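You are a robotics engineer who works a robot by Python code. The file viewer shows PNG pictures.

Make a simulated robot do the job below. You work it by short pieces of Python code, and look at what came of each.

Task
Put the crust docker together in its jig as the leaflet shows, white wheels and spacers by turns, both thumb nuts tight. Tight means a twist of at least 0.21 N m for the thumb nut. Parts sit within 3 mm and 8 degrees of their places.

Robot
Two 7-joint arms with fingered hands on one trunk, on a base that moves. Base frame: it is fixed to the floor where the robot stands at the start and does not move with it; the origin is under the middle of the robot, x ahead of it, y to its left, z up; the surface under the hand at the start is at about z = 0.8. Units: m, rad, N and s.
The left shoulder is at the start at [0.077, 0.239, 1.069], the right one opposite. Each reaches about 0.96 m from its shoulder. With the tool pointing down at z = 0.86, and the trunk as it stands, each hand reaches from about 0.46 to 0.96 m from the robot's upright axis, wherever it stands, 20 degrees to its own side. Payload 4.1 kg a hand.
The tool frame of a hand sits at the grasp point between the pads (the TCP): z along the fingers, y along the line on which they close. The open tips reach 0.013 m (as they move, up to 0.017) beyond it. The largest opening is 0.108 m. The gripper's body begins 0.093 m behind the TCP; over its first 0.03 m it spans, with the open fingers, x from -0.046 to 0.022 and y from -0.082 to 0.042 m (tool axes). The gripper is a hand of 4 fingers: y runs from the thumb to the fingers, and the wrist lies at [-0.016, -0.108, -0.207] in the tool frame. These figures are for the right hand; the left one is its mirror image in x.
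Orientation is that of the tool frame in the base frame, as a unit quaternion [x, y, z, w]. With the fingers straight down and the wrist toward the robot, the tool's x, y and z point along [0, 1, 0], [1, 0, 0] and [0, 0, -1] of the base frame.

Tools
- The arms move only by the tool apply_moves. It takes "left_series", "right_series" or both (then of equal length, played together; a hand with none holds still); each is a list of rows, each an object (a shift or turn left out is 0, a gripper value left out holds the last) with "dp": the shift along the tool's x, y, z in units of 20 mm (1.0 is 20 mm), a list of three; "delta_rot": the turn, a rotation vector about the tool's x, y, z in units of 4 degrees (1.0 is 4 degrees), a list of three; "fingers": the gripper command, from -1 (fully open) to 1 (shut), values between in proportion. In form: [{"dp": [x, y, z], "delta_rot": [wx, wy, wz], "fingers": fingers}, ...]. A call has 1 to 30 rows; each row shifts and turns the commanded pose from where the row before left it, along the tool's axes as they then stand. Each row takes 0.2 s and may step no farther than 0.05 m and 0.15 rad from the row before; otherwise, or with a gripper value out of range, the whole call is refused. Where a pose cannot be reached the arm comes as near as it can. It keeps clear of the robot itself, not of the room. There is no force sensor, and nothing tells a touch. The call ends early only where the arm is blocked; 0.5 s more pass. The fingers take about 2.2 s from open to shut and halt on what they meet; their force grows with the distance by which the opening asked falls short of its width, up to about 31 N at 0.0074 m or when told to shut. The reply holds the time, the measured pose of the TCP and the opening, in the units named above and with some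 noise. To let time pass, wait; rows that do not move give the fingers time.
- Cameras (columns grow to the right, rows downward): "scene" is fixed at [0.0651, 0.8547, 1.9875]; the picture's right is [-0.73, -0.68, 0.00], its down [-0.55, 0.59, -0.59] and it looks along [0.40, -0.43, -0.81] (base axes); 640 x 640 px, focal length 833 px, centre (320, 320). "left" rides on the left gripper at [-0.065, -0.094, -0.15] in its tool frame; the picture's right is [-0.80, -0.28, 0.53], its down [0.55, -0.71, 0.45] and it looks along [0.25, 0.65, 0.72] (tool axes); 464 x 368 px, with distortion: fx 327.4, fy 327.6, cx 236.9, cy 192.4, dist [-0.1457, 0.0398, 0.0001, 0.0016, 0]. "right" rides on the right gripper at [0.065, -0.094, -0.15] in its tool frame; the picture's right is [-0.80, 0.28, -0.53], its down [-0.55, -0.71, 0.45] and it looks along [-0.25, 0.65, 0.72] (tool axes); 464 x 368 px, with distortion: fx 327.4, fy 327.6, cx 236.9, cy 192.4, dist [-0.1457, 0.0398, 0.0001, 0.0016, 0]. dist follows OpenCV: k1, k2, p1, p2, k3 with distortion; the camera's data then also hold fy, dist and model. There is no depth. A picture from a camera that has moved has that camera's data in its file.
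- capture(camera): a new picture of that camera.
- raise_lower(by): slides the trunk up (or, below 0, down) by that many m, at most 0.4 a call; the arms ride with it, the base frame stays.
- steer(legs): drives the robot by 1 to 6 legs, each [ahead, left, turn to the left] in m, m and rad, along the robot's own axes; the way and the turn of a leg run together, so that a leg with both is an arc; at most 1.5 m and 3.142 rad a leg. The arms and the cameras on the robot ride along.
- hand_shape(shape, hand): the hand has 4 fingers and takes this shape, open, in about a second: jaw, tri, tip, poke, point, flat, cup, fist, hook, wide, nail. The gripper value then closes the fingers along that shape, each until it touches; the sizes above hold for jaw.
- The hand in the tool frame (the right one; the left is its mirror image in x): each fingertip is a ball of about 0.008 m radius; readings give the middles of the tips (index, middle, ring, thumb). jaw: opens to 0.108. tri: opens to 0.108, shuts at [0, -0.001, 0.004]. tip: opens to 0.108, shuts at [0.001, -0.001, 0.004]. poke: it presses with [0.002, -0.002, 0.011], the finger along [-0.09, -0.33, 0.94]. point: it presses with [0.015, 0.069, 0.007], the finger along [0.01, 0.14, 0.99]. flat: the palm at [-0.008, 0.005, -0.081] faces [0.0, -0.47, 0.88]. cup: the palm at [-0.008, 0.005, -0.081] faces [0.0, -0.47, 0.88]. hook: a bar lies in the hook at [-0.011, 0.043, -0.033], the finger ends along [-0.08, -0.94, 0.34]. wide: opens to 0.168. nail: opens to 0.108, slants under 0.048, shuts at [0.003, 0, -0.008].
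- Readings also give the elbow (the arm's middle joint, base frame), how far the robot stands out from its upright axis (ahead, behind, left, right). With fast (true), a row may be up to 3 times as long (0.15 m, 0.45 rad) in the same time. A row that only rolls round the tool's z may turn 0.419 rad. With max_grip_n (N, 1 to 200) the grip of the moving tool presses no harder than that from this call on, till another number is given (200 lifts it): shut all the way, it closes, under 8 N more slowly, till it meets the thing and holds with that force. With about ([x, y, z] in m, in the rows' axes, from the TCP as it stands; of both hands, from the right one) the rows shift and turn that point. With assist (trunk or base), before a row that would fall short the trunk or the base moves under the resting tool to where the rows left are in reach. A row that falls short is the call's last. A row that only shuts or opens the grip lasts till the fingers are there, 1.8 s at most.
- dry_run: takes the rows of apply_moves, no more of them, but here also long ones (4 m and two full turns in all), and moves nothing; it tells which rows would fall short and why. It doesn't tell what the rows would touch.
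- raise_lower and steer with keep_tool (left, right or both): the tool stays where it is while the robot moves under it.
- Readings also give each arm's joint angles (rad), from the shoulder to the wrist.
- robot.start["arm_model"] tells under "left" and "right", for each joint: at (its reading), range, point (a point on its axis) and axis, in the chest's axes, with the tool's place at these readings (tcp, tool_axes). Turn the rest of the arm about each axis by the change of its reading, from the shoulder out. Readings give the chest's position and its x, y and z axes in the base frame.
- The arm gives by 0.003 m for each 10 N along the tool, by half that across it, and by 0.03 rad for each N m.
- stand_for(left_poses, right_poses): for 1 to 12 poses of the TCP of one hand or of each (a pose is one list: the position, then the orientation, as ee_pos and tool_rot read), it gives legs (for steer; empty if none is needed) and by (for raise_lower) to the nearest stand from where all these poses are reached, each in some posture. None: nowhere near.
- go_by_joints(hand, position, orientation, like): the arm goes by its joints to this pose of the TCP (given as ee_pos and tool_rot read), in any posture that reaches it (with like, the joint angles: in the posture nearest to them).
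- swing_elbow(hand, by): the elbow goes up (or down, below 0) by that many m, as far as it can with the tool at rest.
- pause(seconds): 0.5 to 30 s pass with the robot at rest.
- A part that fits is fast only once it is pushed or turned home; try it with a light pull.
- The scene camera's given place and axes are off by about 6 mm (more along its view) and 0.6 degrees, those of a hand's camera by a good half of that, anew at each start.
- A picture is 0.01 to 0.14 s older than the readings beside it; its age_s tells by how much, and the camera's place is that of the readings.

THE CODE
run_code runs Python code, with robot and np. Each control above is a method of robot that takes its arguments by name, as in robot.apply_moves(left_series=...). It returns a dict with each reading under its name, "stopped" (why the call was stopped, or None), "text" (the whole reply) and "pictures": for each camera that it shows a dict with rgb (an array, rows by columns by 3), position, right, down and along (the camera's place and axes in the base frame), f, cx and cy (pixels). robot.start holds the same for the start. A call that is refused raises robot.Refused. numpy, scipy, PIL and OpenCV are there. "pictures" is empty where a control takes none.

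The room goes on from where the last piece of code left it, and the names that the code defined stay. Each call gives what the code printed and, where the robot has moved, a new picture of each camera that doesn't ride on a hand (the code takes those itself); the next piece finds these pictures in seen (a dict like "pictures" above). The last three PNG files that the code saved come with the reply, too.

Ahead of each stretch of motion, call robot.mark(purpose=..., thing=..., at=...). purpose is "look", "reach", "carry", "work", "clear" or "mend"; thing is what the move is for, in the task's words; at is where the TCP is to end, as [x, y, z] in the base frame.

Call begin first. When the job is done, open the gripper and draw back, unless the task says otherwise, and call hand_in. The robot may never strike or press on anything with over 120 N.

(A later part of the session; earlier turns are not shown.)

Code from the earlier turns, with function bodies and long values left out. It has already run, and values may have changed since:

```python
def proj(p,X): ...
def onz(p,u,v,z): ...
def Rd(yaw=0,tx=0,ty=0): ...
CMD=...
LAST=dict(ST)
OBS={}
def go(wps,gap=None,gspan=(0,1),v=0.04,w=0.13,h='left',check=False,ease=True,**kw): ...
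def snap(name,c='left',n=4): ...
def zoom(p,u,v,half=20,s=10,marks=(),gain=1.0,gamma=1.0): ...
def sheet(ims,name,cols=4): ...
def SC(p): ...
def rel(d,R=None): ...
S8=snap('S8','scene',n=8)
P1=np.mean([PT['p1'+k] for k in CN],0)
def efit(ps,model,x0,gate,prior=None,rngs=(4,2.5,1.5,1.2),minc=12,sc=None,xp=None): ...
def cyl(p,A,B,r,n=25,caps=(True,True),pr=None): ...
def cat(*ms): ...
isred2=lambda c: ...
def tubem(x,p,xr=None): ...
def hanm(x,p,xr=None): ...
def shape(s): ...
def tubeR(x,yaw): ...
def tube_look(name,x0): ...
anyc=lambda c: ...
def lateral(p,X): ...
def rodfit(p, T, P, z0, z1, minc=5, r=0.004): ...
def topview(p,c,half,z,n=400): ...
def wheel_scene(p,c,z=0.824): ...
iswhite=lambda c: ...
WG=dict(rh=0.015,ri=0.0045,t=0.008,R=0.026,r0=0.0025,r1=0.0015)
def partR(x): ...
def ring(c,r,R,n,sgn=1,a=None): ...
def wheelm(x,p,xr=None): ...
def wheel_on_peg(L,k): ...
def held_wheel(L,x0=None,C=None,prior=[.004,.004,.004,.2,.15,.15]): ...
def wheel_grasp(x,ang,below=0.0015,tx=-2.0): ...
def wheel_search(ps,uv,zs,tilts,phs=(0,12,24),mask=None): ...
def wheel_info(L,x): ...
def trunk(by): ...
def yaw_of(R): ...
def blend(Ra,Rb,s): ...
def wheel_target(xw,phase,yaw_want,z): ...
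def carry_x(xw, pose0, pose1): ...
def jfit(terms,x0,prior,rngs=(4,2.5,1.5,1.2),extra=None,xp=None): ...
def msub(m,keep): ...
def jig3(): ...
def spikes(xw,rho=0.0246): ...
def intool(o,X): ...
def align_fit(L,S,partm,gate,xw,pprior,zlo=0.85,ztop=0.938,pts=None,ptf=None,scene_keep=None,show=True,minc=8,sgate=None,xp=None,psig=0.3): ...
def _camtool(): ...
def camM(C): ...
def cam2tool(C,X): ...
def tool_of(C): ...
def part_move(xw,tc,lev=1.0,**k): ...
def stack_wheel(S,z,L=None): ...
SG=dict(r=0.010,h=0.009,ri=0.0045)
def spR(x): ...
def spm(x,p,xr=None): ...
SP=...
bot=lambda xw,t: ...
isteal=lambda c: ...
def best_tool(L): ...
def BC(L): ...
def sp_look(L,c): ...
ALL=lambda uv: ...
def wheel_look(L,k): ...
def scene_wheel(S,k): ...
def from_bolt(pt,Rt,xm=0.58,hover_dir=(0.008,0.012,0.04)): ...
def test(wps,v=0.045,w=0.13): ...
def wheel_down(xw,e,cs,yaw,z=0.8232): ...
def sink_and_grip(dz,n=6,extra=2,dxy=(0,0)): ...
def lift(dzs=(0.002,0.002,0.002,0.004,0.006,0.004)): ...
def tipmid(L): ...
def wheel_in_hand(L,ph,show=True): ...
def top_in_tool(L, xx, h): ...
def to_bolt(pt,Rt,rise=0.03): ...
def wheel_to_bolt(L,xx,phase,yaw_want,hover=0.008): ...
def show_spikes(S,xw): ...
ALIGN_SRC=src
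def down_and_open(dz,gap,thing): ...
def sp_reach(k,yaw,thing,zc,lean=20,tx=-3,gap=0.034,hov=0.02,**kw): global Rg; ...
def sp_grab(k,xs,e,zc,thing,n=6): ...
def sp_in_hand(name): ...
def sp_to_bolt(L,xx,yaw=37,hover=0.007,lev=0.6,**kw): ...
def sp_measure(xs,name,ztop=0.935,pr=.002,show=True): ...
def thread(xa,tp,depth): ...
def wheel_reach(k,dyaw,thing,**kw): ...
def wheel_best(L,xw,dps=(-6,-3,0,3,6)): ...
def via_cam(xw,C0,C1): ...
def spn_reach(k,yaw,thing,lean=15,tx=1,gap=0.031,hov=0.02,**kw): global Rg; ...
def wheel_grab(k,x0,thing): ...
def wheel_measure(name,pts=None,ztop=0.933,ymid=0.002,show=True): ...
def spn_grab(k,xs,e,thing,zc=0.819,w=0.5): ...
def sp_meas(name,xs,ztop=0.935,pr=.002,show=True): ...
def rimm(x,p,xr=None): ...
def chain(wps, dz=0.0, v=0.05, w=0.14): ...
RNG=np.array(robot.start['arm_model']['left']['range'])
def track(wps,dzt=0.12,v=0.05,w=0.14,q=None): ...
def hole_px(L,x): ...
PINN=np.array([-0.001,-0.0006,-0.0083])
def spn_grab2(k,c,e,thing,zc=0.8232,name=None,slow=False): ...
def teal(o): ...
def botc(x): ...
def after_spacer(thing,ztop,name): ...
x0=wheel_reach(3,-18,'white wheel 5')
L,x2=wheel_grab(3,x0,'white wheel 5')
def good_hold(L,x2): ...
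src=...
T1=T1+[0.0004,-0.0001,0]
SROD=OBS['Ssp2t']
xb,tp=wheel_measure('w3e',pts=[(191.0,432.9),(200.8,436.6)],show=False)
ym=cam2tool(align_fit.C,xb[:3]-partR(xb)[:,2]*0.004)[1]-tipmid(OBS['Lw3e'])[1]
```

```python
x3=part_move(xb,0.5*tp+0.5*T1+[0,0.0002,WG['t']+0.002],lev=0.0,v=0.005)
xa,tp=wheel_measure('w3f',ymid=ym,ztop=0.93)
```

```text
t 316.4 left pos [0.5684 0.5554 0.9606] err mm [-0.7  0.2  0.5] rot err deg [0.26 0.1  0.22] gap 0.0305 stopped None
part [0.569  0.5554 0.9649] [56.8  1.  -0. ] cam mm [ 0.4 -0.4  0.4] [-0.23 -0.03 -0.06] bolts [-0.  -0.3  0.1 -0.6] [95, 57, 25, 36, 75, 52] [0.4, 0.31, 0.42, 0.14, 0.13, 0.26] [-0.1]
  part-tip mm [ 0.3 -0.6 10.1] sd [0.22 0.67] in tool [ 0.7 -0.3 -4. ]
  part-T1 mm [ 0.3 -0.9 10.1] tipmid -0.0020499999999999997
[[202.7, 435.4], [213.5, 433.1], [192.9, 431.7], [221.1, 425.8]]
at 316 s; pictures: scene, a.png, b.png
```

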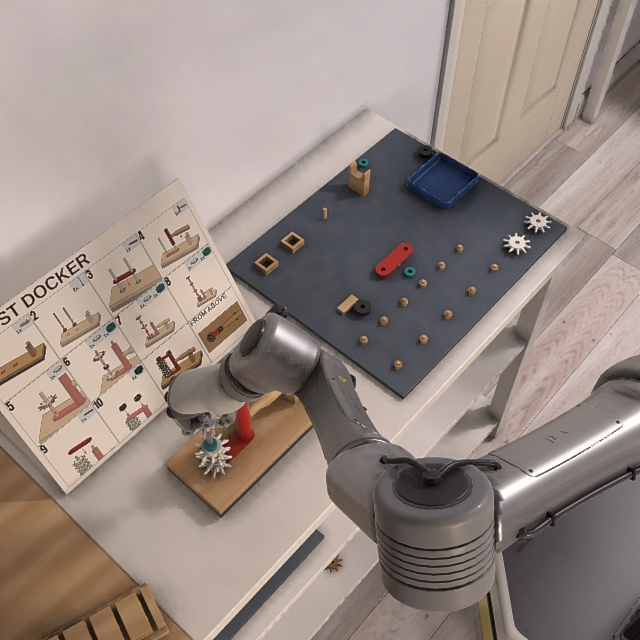

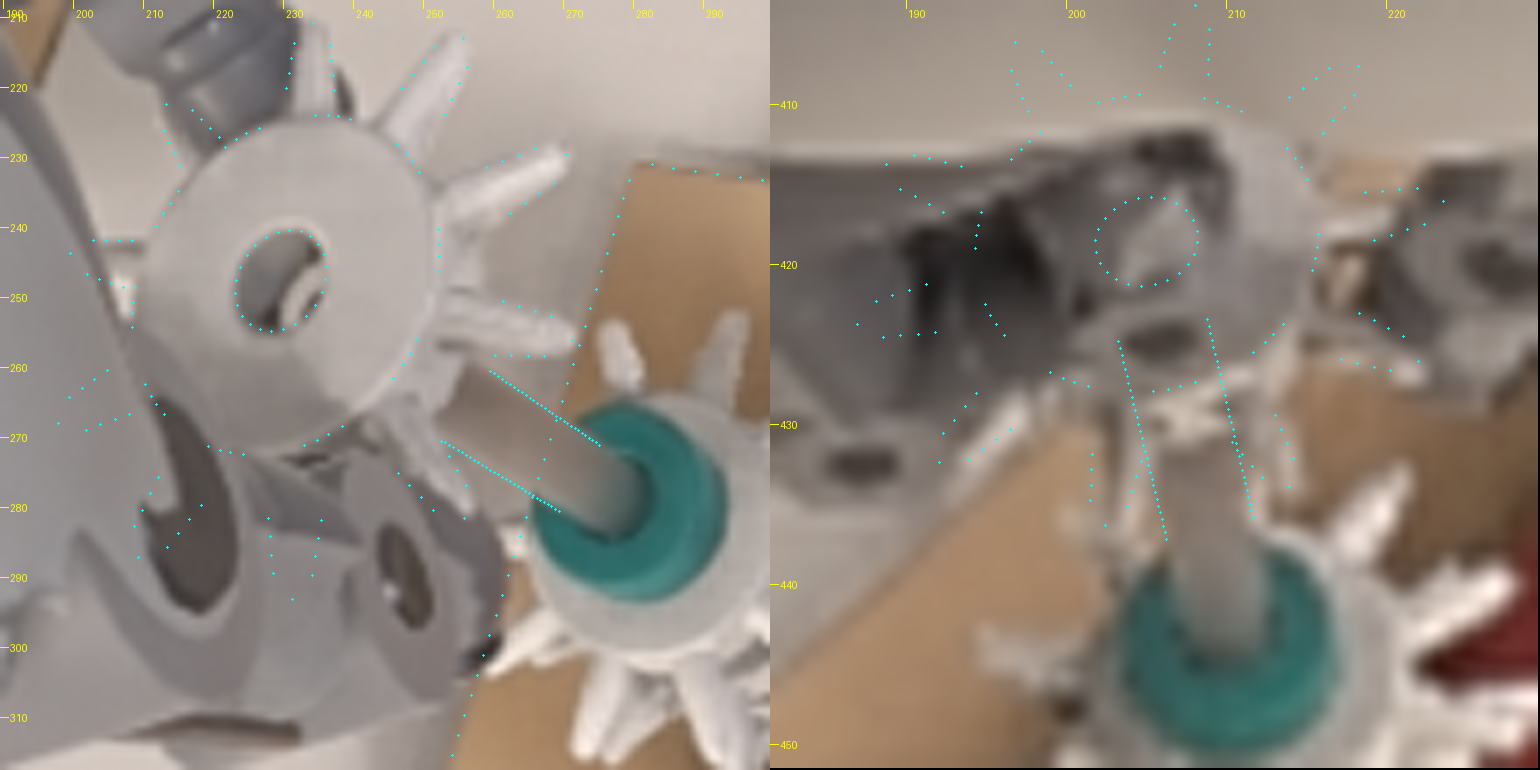

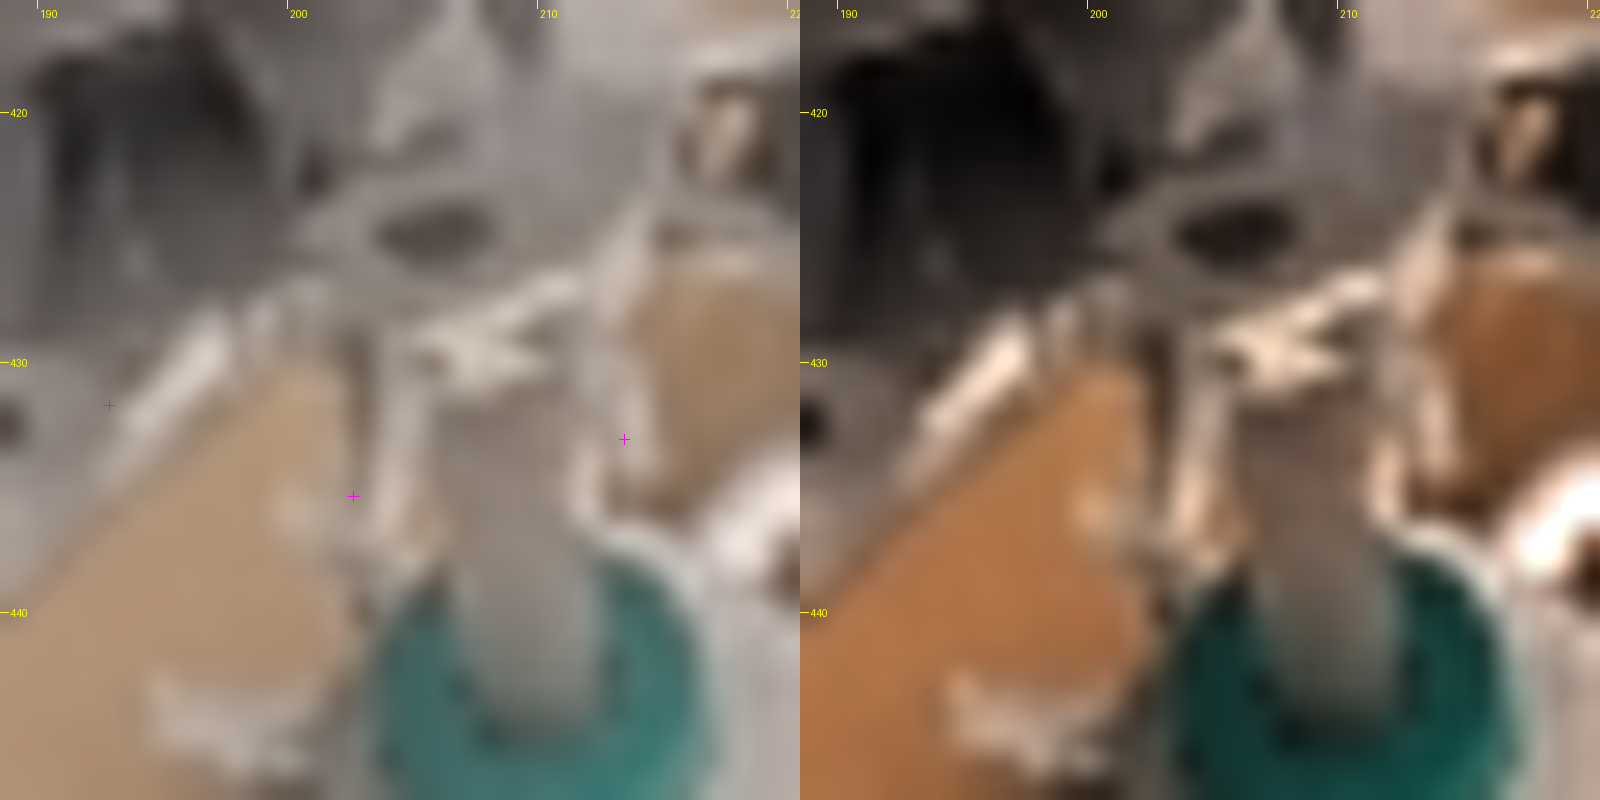

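```python
xb,tp=wheel_measure('w3f',pts=[(193.6,432.5),(203.4,436.2),(214.1,433.9)],ztop=0.93,show=False)
d=0.5*tp+0.5*T1-xb[:3]; print(d)
x4=thread(xb,xb[:3]+0.85*d,0.016)
xa,tp=wheel_measure('w3g',ztop=0.92,ymid=ym)
```

```text
part [0.5682 0.5554 0.9641] [57.1  0.7 -0.4] cam mm [-0.1  0.1 -0.9] [-0.13 -0.36 -0.02] bolts [-0.5  0.  -0.6 -0.6] [97, 57, 27, 36, 74, 53] [0.35, 0.37, 0.46, 0.15, 0.17, 0.25] [-0.2 -0.1 -0.2 -0.2 -0.1 -0.2]
  part-tip mm [-0.  -0.9  9.3] sd [0.17 0.3 ] in tool [ 0.5 -0.7 -4.6]
  part-T1 mm [-0.5 -0.9  9.3] tipmid -0.0020499999999999997
[ 0.0003  0.0009 -0.0093]
t 317.9 left pos [0.5689 0.5554 0.9434] err mm [-0.4 -0.6 -0.7] rot err deg [0.26 0.1  0.22] gap 0.0305 stopped None
  tips [-0.0013, 0.0211, 0.0039] [0.0022, -0.0252, 0.0027]
part [0.5695 0.5563 0.9488] [56.8  0.8 -0.1] cam mm [ 0.5 -0.8  0.3] [-0.23 -0.15 -0.05] bolts [ 0.2 -0.3  0.1 -0.5] [100, 57, 21, 36, 63, 52] [0.33, 0.4, 0.37, 0.12, 0.14, 0.24] [-0.1]
  part-tip mm [ 0.6  0.3 -6. ] sd [0.21 0.67] in tool [ 0.5 -0.2 -4. ]
  part-T1 mm [ 0.8 -0.  -6. ] tipmid -0.0020499999999999997
[[203.3, 441.0], [214.0, 438.7], [193.6, 437.3], [221.5, 431.4]]
at 318 s; pictures: scene, a.png, b.png
```

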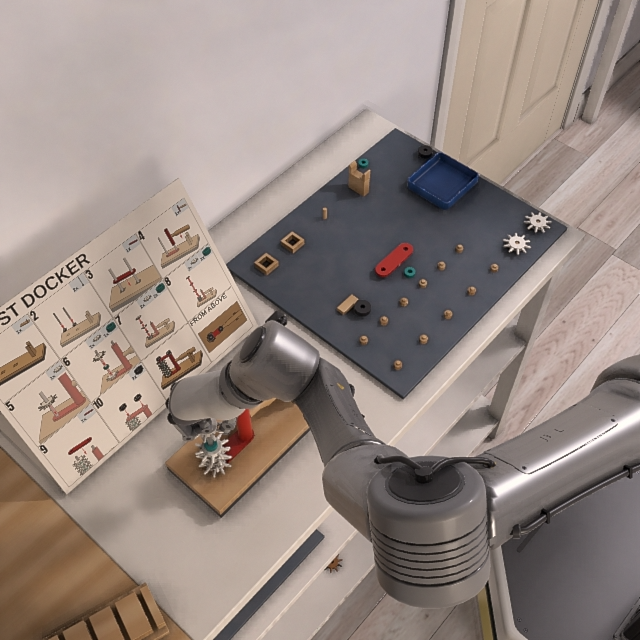

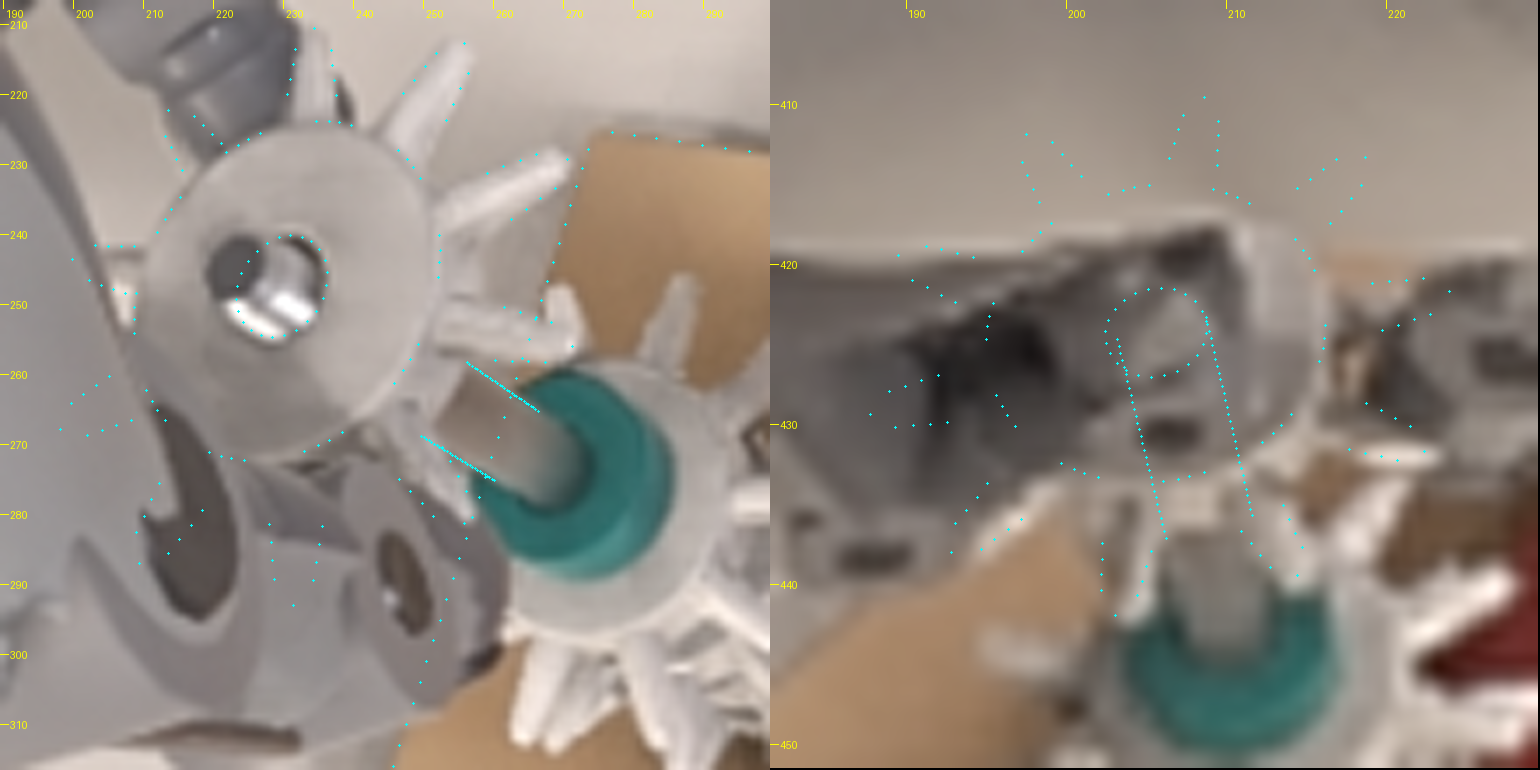

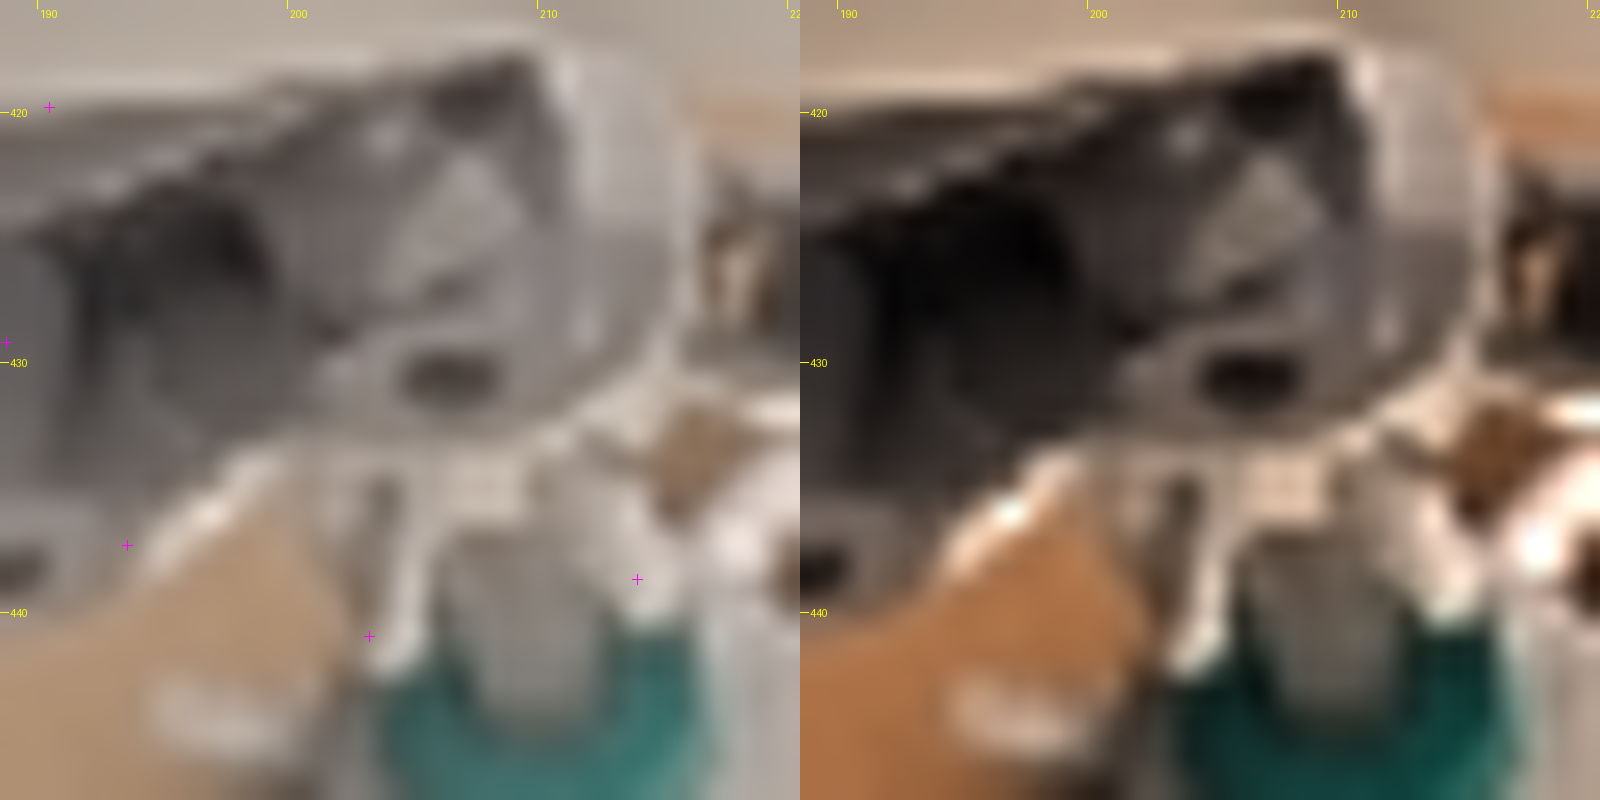

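```python
def after_wheel(thing,ztop,name,dz=0.007,shp='nail'):
    if dz: go([rel([0,0,-dz])],v=0.008)
    robot.mark(purpose='clear',thing=thing,at=list(CMD['left'][0]+[0,0,0.05]))
    shape(shp)
    S=snap('S'+name,'scene'); L=snap('L'+name); xx=stack_wheel(S,ztop)
    sheet([zoom(S,212,440,40,10,gamma=.8),zoom(L,265,255,70,6,gamma=.8)],'b.png')
    assert abs(xx[2]-ztop)<0.003
after_wheel('white wheel 5',0.9025,'w3i')
Rg=Rd(70,-2.5,15); pg=np.r_[SP[3][:2],0.8232]-Rg@PINN
Q=track(from_bolt(pg+[0,0,0.02],Rg,xm=0.6)+[(pg,Rg)]); print(Q[-1].round(2),np.minimum(Q-RNG[:,0],RNG[:,1]-Q).min(0).round(2))
print(test(from_bolt(pg+[0,0,0.02],Rg,xm=0.6)+[(pg,Rg)]))
Rg=Rd(-70,-2.5,15); pg=np.r_[SP[3][:2],0.8232]-Rg@PINN
Q=track(from_bolt(pg+[0,0,0.02],Rg,xm=0.6)+[(pg,Rg)]); print(Q[-1].round(2),np.minimum(Q-RNG[:,0],RNG[:,1]-Q).min(0).round(2))
```

```text
t 318.5 left pos [0.5692 0.555  0.9366] err mm [-0.1 -1.  -0.5] rot err deg [0.26 0.1  0.22] gap 0.0306 stopped None
t 319.4 left pos [0.5689 0.5548 0.9367] err mm [-0.4 -1.2 -0.4] rot err deg [0.26 0.1  0.22] gap 0.106 stopped None
stack wheel [0.5683 0.5568 0.9025] 18.4 (0.19, [109])
[ 1.54  0.31 -1.81  1.53  1.5  -1.75  2.66] [1.28 0.71 0.6  0.37 1.31 0.21 0.34]
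(16, 'every row is in reach')
[ 1.35  0.87 -1.91  1.94  0.32 -0.44  0.9 ] [1.38 0.8  0.6  0.29 1.98 1.04 1.26]
at 319 s; pictures: scene, b.png
```

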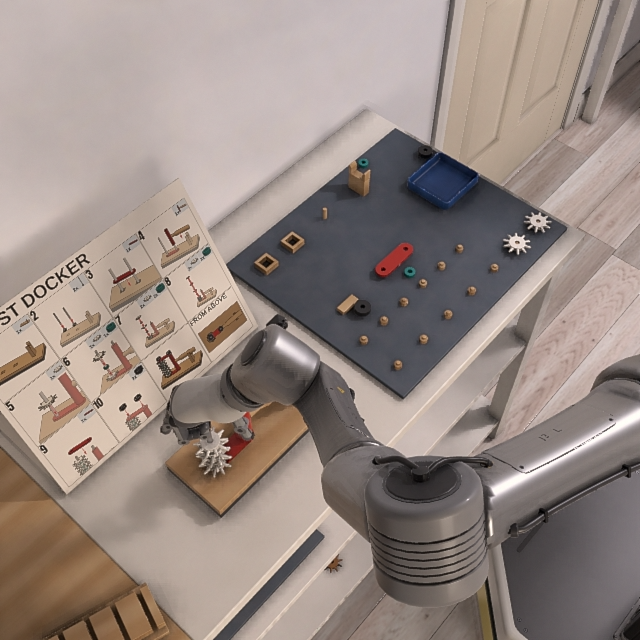

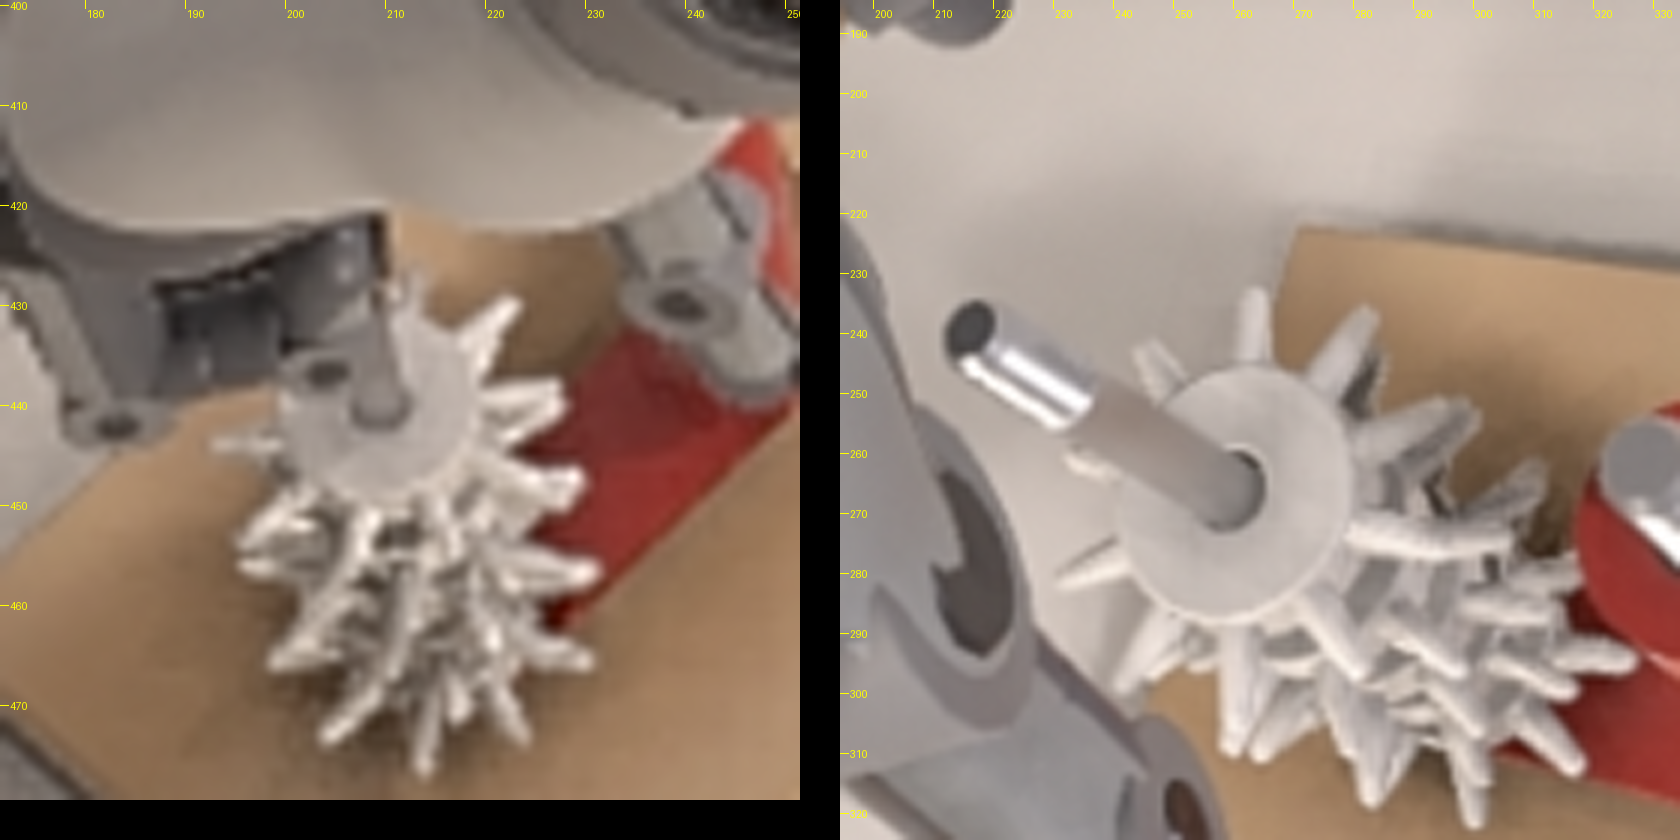

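```python
SP[3][2]=0.8195; SP[3][:2]=onz(SC(S8) if isinstance(S8,dict) else SC(OBS['Sdrop']),*proj(SC(OBS['Sdrop']),np.r_[SP[3][:2],0.821]),0.8195)[:2]; print(SP[3])
xs,e=spn_reach(3,70,'spacer 5',tx=-1.2,xm=0.6,hov=0.024)
S=snap('Ssp3a','scene'); L=OBS['Lsp3a']
xj=efit([BC(L),SC(OBS['Sdrop'])],spm,xs,isteal,prior=[.003,.003,.003,1e-4,1e-4],rngs=(3,2,1.2),minc=6); print('joint',xj[:3],efit.rms,efit.n)
```

```text
[0.5945 0.0543 0.8195]
t 323.7 left pos [0.5926 0.0555 0.8362] err mm [ 0.8 -0.6  0.1] rot err deg [-0.   -0.21  0.18] gap 0.0303 stopped None
spacer [0.5936 0.0534 0.8195] 0.21 [51] cmd-best [-0.6  0.4 -0.6]
[1.616, 0.34, -1.845, 1.581, 1.574, -1.702, 2.672] [[-0.0018, 0.023, -0.0066], [0.009, -0.0043, -0.0513], [0.0267, -0.0078, -0.0588], [0.0003, -0.024, -0.0092]]
joint [0.5933 0.0539 0.8189] 0.21 [56, 70]
at 324 s; pictures: scene, a.png
```

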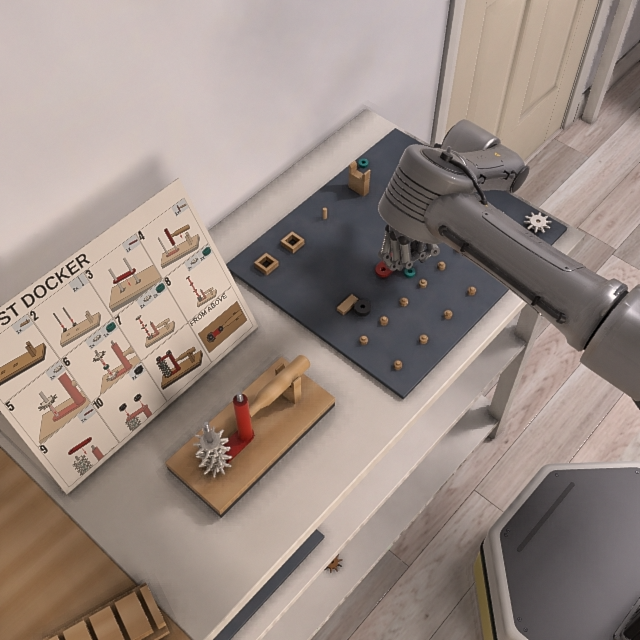

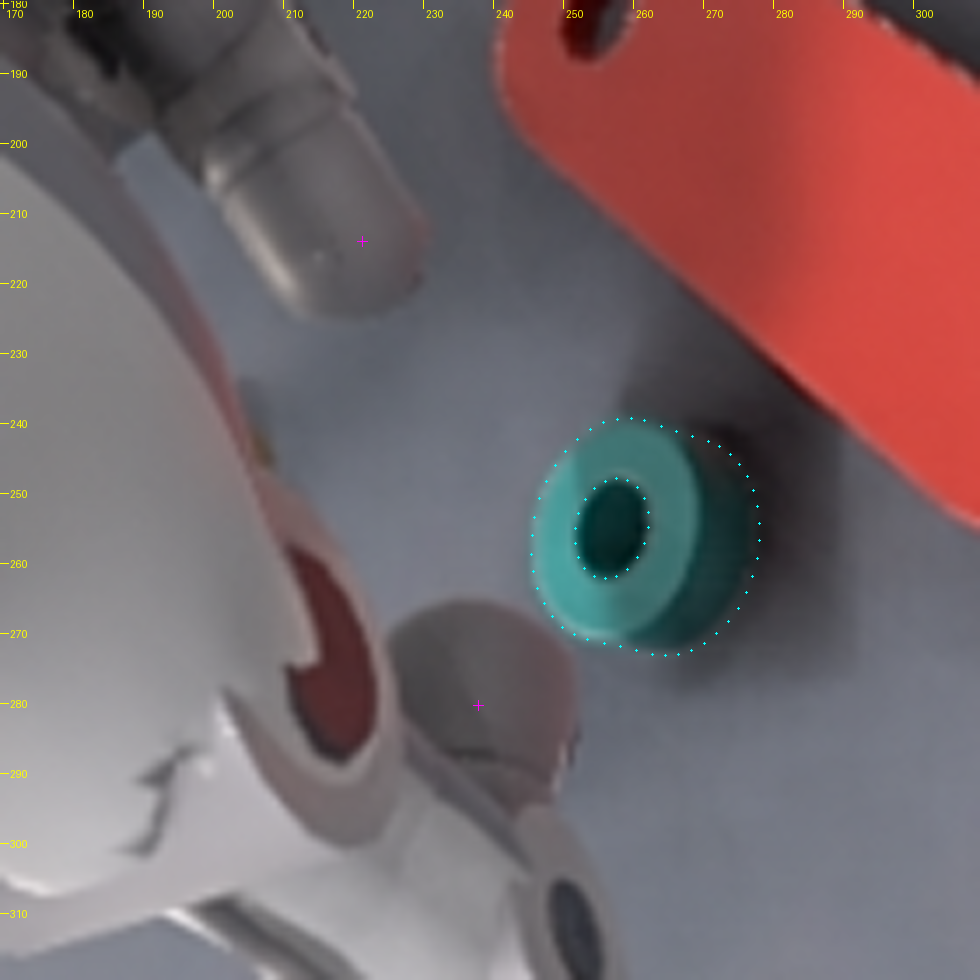

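```python
x1=spn_grab2(3,xj,e,'spacer 5',zc=0.8230,name='sp3n')
```

```text
t 325.1 left pos [0.5908 0.0557 0.8164] err mm [ 0.7 -0.4  1.1] rot err deg [-0.   -0.21  0.18] gap 0.0303 stopped None
[[-0.0018, 0.023, -0.0066], [0.009, -0.0043, -0.0513], [0.0267, -0.0078, -0.0588], [0.0003, -0.024, -0.0092]]
  top px [234.07 247.51] tilt [ 1.6 -1.7] by tips [-1.2 -0.6 -2.2] tipmid [-0.8 -0.5 -7.9] 0.19 [60]
t 327.0 left pos [0.5923 0.0559 0.8169] err mm [ 2.2 -0.2  1.6] rot err deg [-0.11 -0.06  0.06] gap 0.0124 stopped None
  tips [[-0.002, 0.0136, -0.0076], [0.0096, -0.004, -0.0599], [0.0265, -0.0077, -0.0679], [-0.001, -0.013, -0.0094]]
  top px [234.69 245.44] tilt [0.7 1.8] by tips [-2.   0.4 -2.3] tipmid [-1.5  0.3 -8.5] 0.2 [36]
at 327 s; pictures: scene, a.png
```

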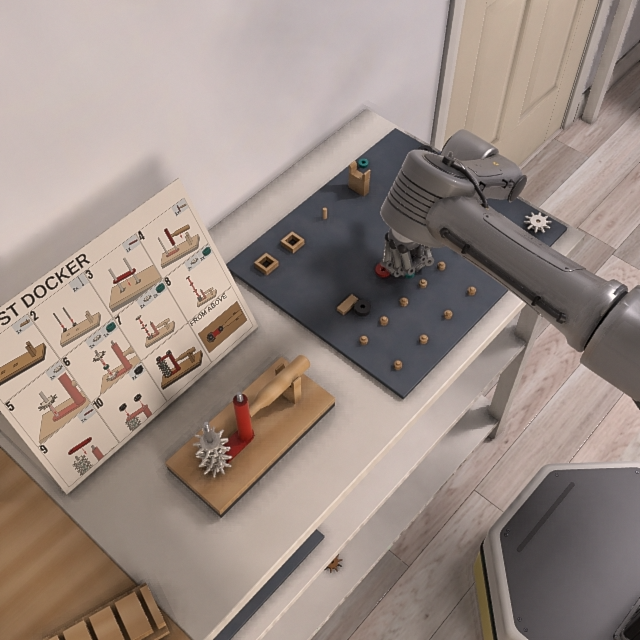

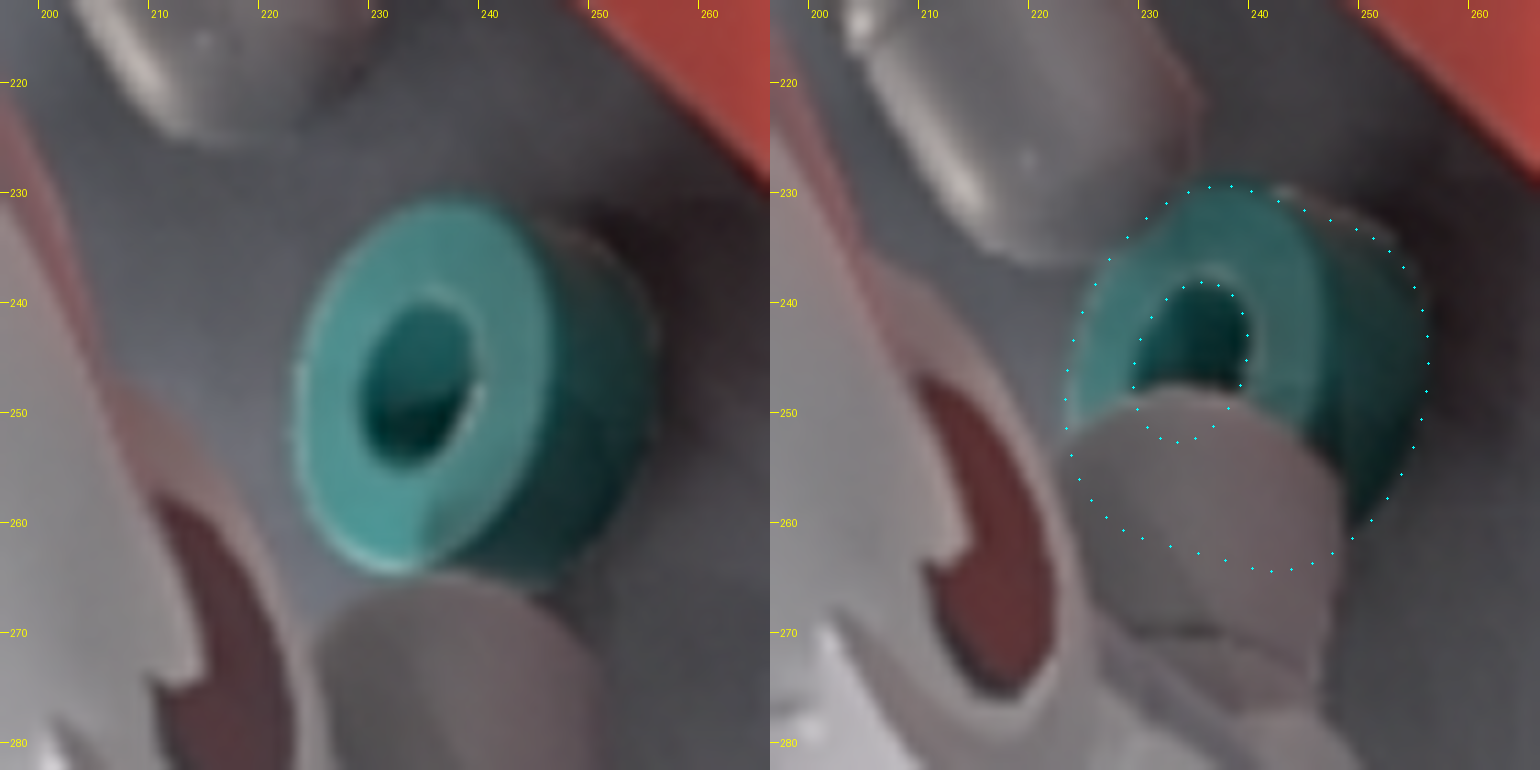

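```python
def lift_check(x1,name,thing):
    robot.mark(purpose='carry',thing=thing,at=[0.568,0.556,0.955])
    lift((0.003,0.005))
    L2=snap('L'+name+'o'); x2=hole_px(L2,x1+[0,0,0.008,0,0]); assert LAST['left_finger_gap']>0.008
    lift((0.006,0.008,0.008,0.004))
    L3=snap('L'+name+'p'); x3=hole_px(L3,x2+[0,0,0.026,0,0])
    sheet([zoom(L2,232,248,35,11,gamma=.7),zoom(L3,232,248,35,11,gamma=.7,marks=[proj(BC(L3),spm(x3,BC(L3))[0])])],'a.png')
    return L3,x2,x3
L3,x2,x3=lift_check(x1,'sp3','spacer 5')
```

```text
t 327.8 left pos [0.5919 0.056  0.8245] err mm [ 1.8 -0.1  1.2] rot err deg [-0.13 -0.19  0.08] gap 0.0115 stopped None
  tips [-0.0033, 0.0144, -0.0078] [-0.001, -0.013, -0.0094]
  top px [235.87 244.  ] tilt [-6.3  8.3] by tips [-2.6  1.4 -1.4] tipmid [-2.2  0.7 -8.6] 0.17 [40]
t 328.9 left pos [0.5921 0.0562 0.8503] err mm [2.  0.1 1. ] rot err deg [-0.11 -0.06  0.06] gap 0.0115 stopped None
  tips [-0.0033, 0.0144, -0.0078] [-0.001, -0.013, -0.0094]
  top px [236.06 243.68] tilt [-4.4  4.6] by tips [-3.   1.2 -1.9] tipmid [-2.2  0.7 -8.6] 0.2 [45]
at 329 s; pictures: scene, a.png
```

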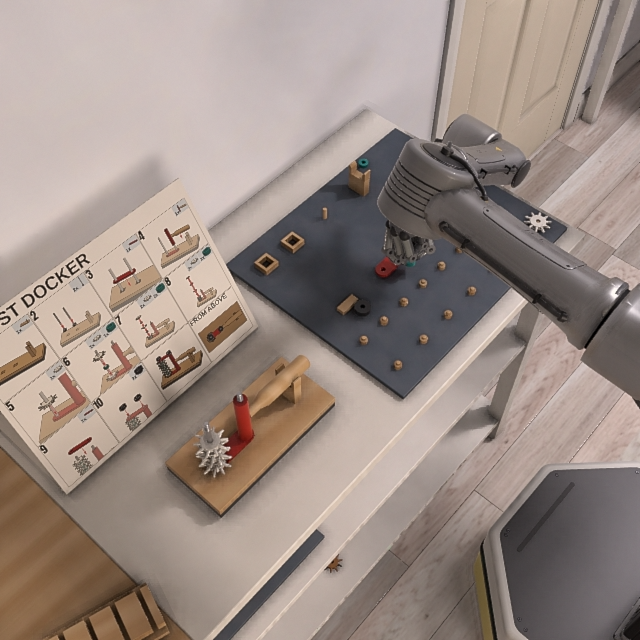

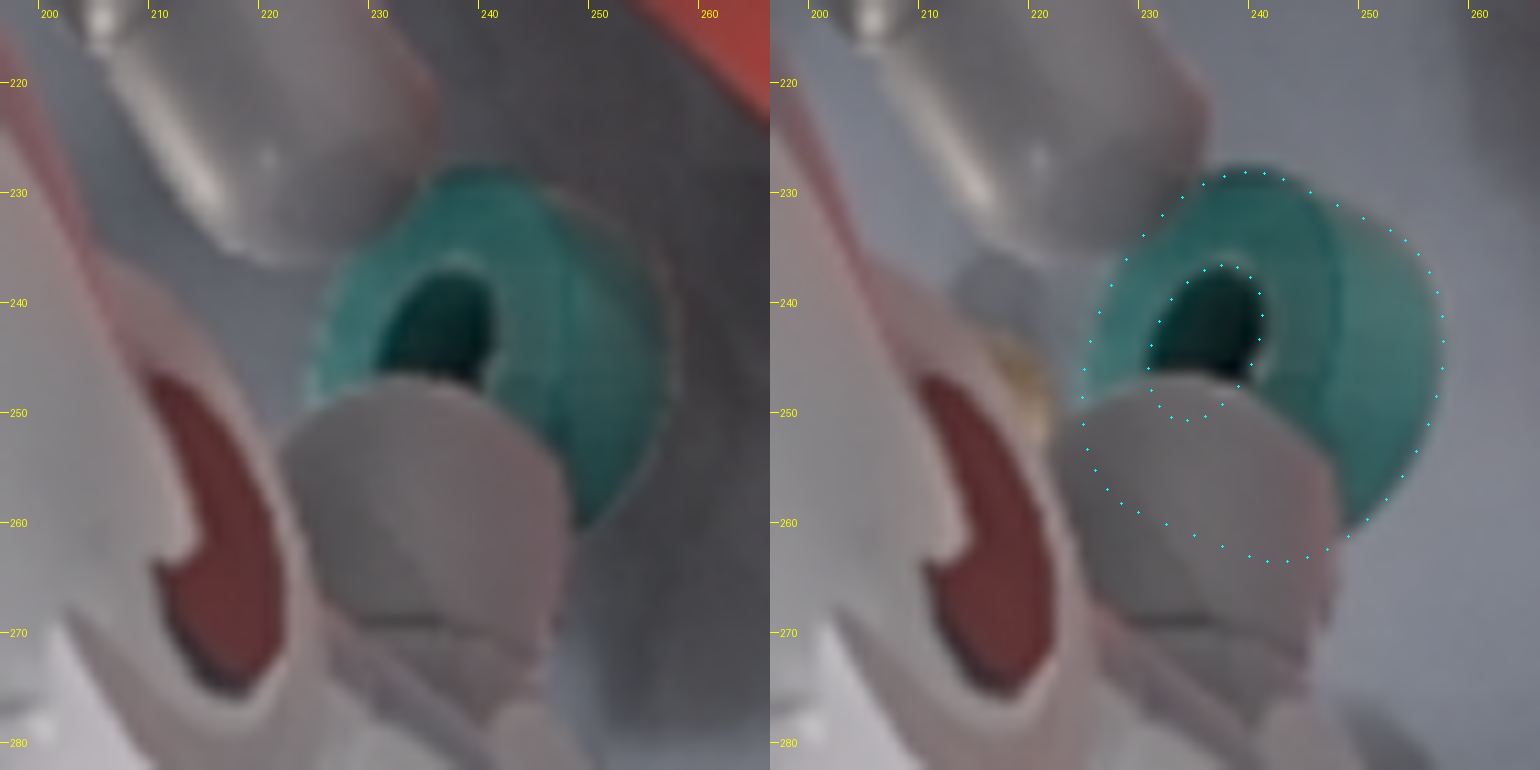

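```python
ET1=np.array([-0.0008,-0.001,0.0]); SROD=OBS['Ssp3a']; ZLO=0.912
xs=sp_to_bolt(L3,x3,yaw=40,lev=0.7,hover=0.007,rise=0.012)
assert LAST['left_finger_gap']>0.005
xa,tp=sp_meas('sp3q',xs,pr=.003,ztop=0.938); print(LAST['left_fingertips'],'bottom-tip',(botc(xa)-tp)*1e3)
```

```text
t 333.0 left pos [0.5644 0.5575 0.9687] err mm [-0.5  0.3 -0.4] rot err deg [0.07 0.08 0.1 ] gap 0.0106 stopped None
part [0.5685 0.5549 0.9709] [-0.2  1.2] cam mm [ 1.2 -1.2  0.6] [-0.1  -0.16 -0.01] bolts [ 0.6  1.6  0.2 -0.4] [42, 57, 40, 35, 54, 57, 23] [0.26, 0.24, 0.61, 0.47, 0.19, 0.59, 0.22] 
  part-tip mm [-0.8 -3.  16.1] sd [0.2  0.37] in tool [-3.3  1.5 -0.7]
  part-T1 mm [-0.2 -1.4 16.1]
[[-0.0037, 0.0135, -0.0068], [0.0088, -0.0028, -0.0616], [0.0272, -0.0049, -0.0692], [-0.001, -0.013, -0.0094]] bottom-tip [-0.9393 -3.0458  7.5396]
at 333 s; pictures: scene, a.png
```

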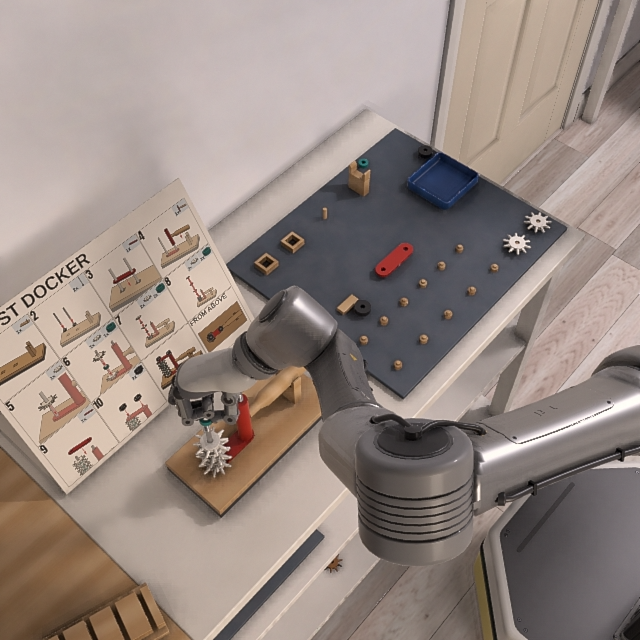

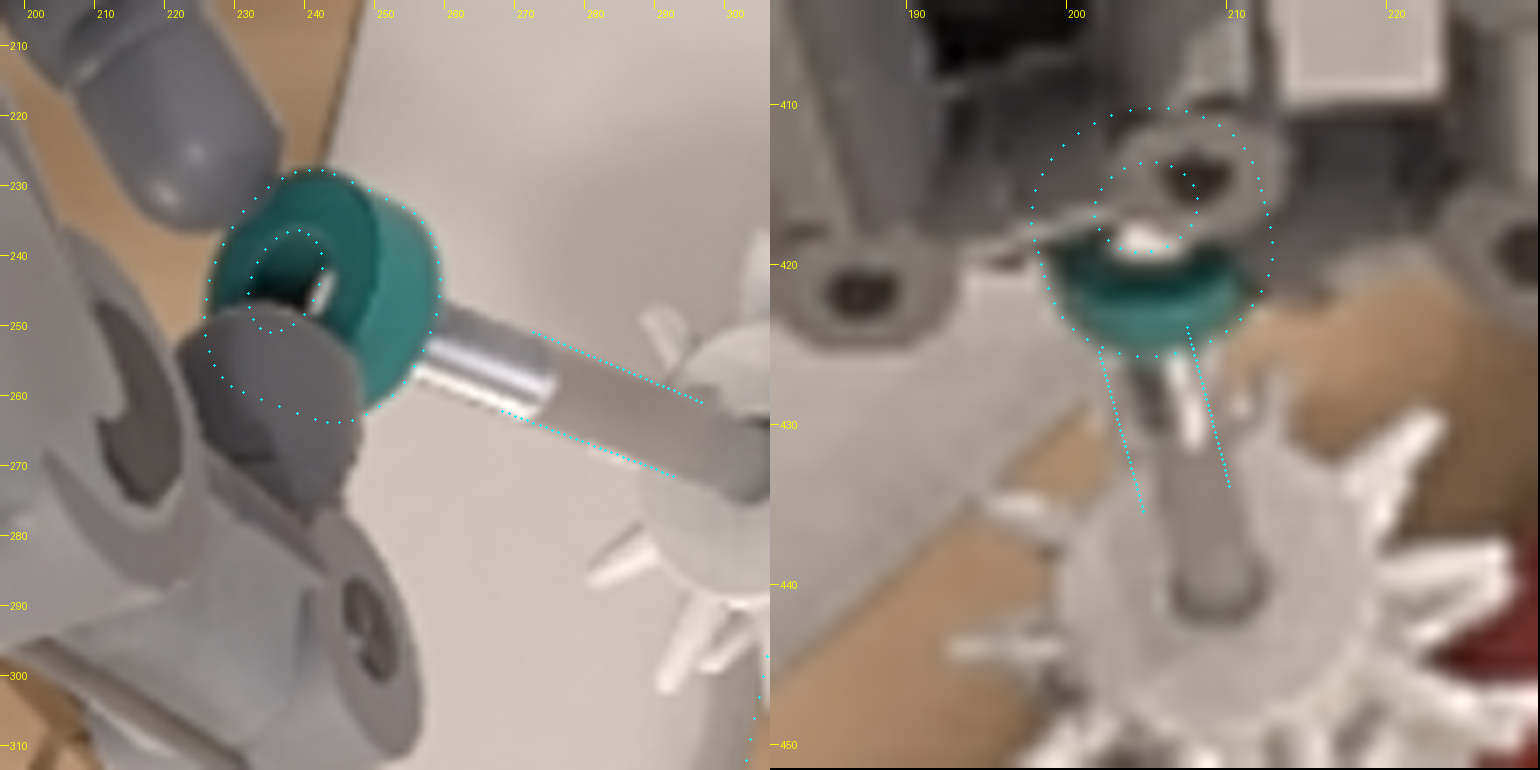

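```python
S=OBS['Ssp3q']; D=SC(S)
for z in(0.95,0.945,0.93,0.915): print(z,proj(D,P1+(T1-P1)*(z-P1[2])/(T1[2]-P1[2])))
ims=[]
for nm in('Ss7','Ssp1f','Ssp3a','Ssp3q'):
    o=OBS[nm]; ims.append(zoom(o,207,430,13,17,gamma=.9,marks=[proj(D,cyl(D,P1+(T1-P1)*0.6,T1,0.004,n=10)[0])]))
sheet(ims,'a.png')
```

```text
0.95 [205.9522 424.2777]
0.945 [206.364  425.9815]
0.93 [207.5827 431.0237]
0.915 [208.7769 435.9646]
at 333 s; pictures: a.png
```

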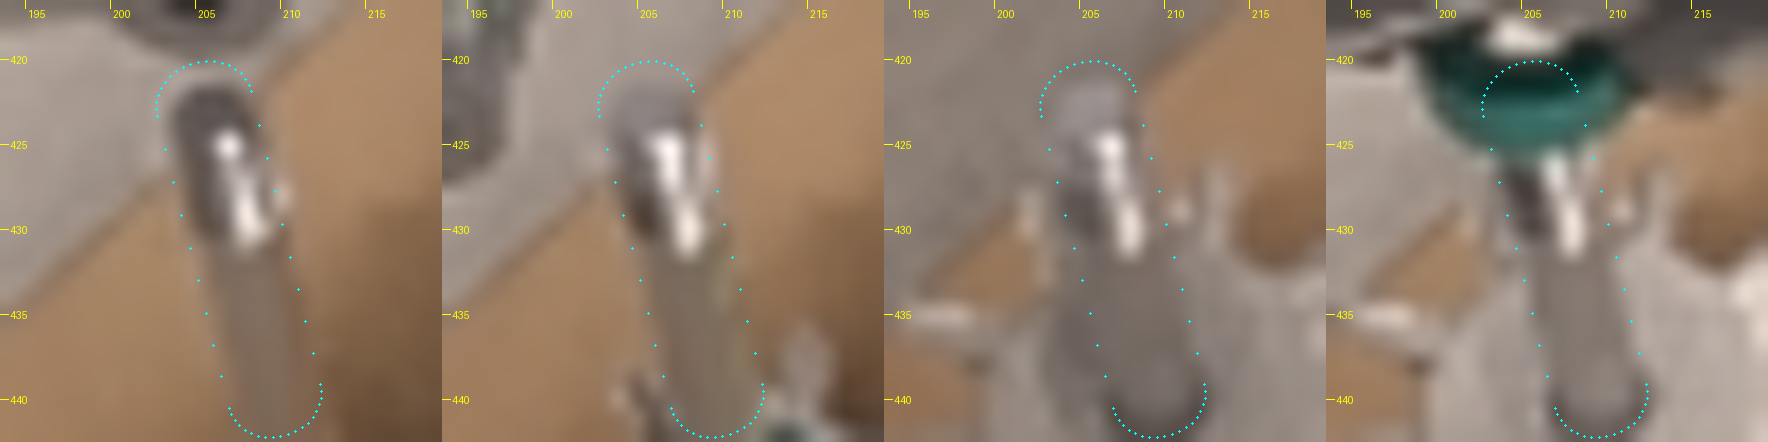

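```python
src=ALIGN_SRC.replace("(sc,rod,anyc,4,0.3)]","(sc,rod,anyc,400,0.3)]").replace("[.004]*3+[.001]*4","[.004]*3+[.0004]*2+[.001]*2")
exec(src); ALIGN_SRC3=src
def sp_meas(name,xs,ztop=0.935,pr=.002,show=True):
    if 'L'+name not in OBS: snap('L'+name); snap('S'+name,'scene')
    xa,tp=align_fit(OBS['L'+name],OBS['S'+name],spm,isteal,xs,[pr,pr,pr,.04,.04],zlo=ZLO,ztop=ztop,scene_keep=ALL,show=show)
    print('  part-T1 mm',((xa[:3]-T1)*1e3).round(1),'bottom-tip',((botc(xa)-tp)*1e3).round(1)); return xa,tp
xa,tp=sp_meas('sp3q',xs,pr=.003,ztop=0.938,show=False)
assert np.linalg.norm((xa[:3]-tp)[:2])<0.003
off=(xa[:3]-botc(xa))*[0.7,0.7,0]
xs=part_move(xa,tp+off+[0,0,SG['h']+0.0015],lev=0.0,v=0.005)
xa,tp=sp_meas('sp3r',xs,ztop=0.938)
```

```text
part [0.5683 0.5549 0.9711] [-0.1  1. ] cam mm [ 1.  -1.3  0.9] [-0.12 -0.18 -0.  ] bolts [ 0.1  0.1  0.1 -0.3] [42, 55, 40, 35, 54, 0, 24] [0.28, 0.25, 0.64, 0.46, 0.22, None, 0.23] 
  part-tip mm [-0.5 -1.4 16.3] sd [0.21 0.48] in tool [-3.3  1.6 -0.5]
  part-T1 mm [-0.4 -1.4 16.3] bottom-tip [-0.6 -1.4  7.7]
t 333.9 left pos [0.566  0.5589 0.964 ] err mm [0.6 0.3 1.1] rot err deg [0.07 0.08 0.1 ] gap 0.0106 stopped None
part [0.5695 0.5556 0.9649] [-0.1  2. ] cam mm [ 0.7 -1.2  1.2] [-0.06 -0.27  0.03] bolts [ 0.1  0.1  0.3 -0.1] [43, 57, 39, 31, 52, 0, 23] [0.25, 0.36, 0.55, 0.34, 0.19, None, 0.13] 
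  part-tip mm [ 0.7 -0.8 10.1] sd [0.2  0.47] in tool [-3.4  1.4 -1. ]
  part-T1 mm [ 0.8 -0.7 10.1] bottom-tip [ 0.4 -0.8  1.5]
at 334 s; pictures: scene, a.png
```

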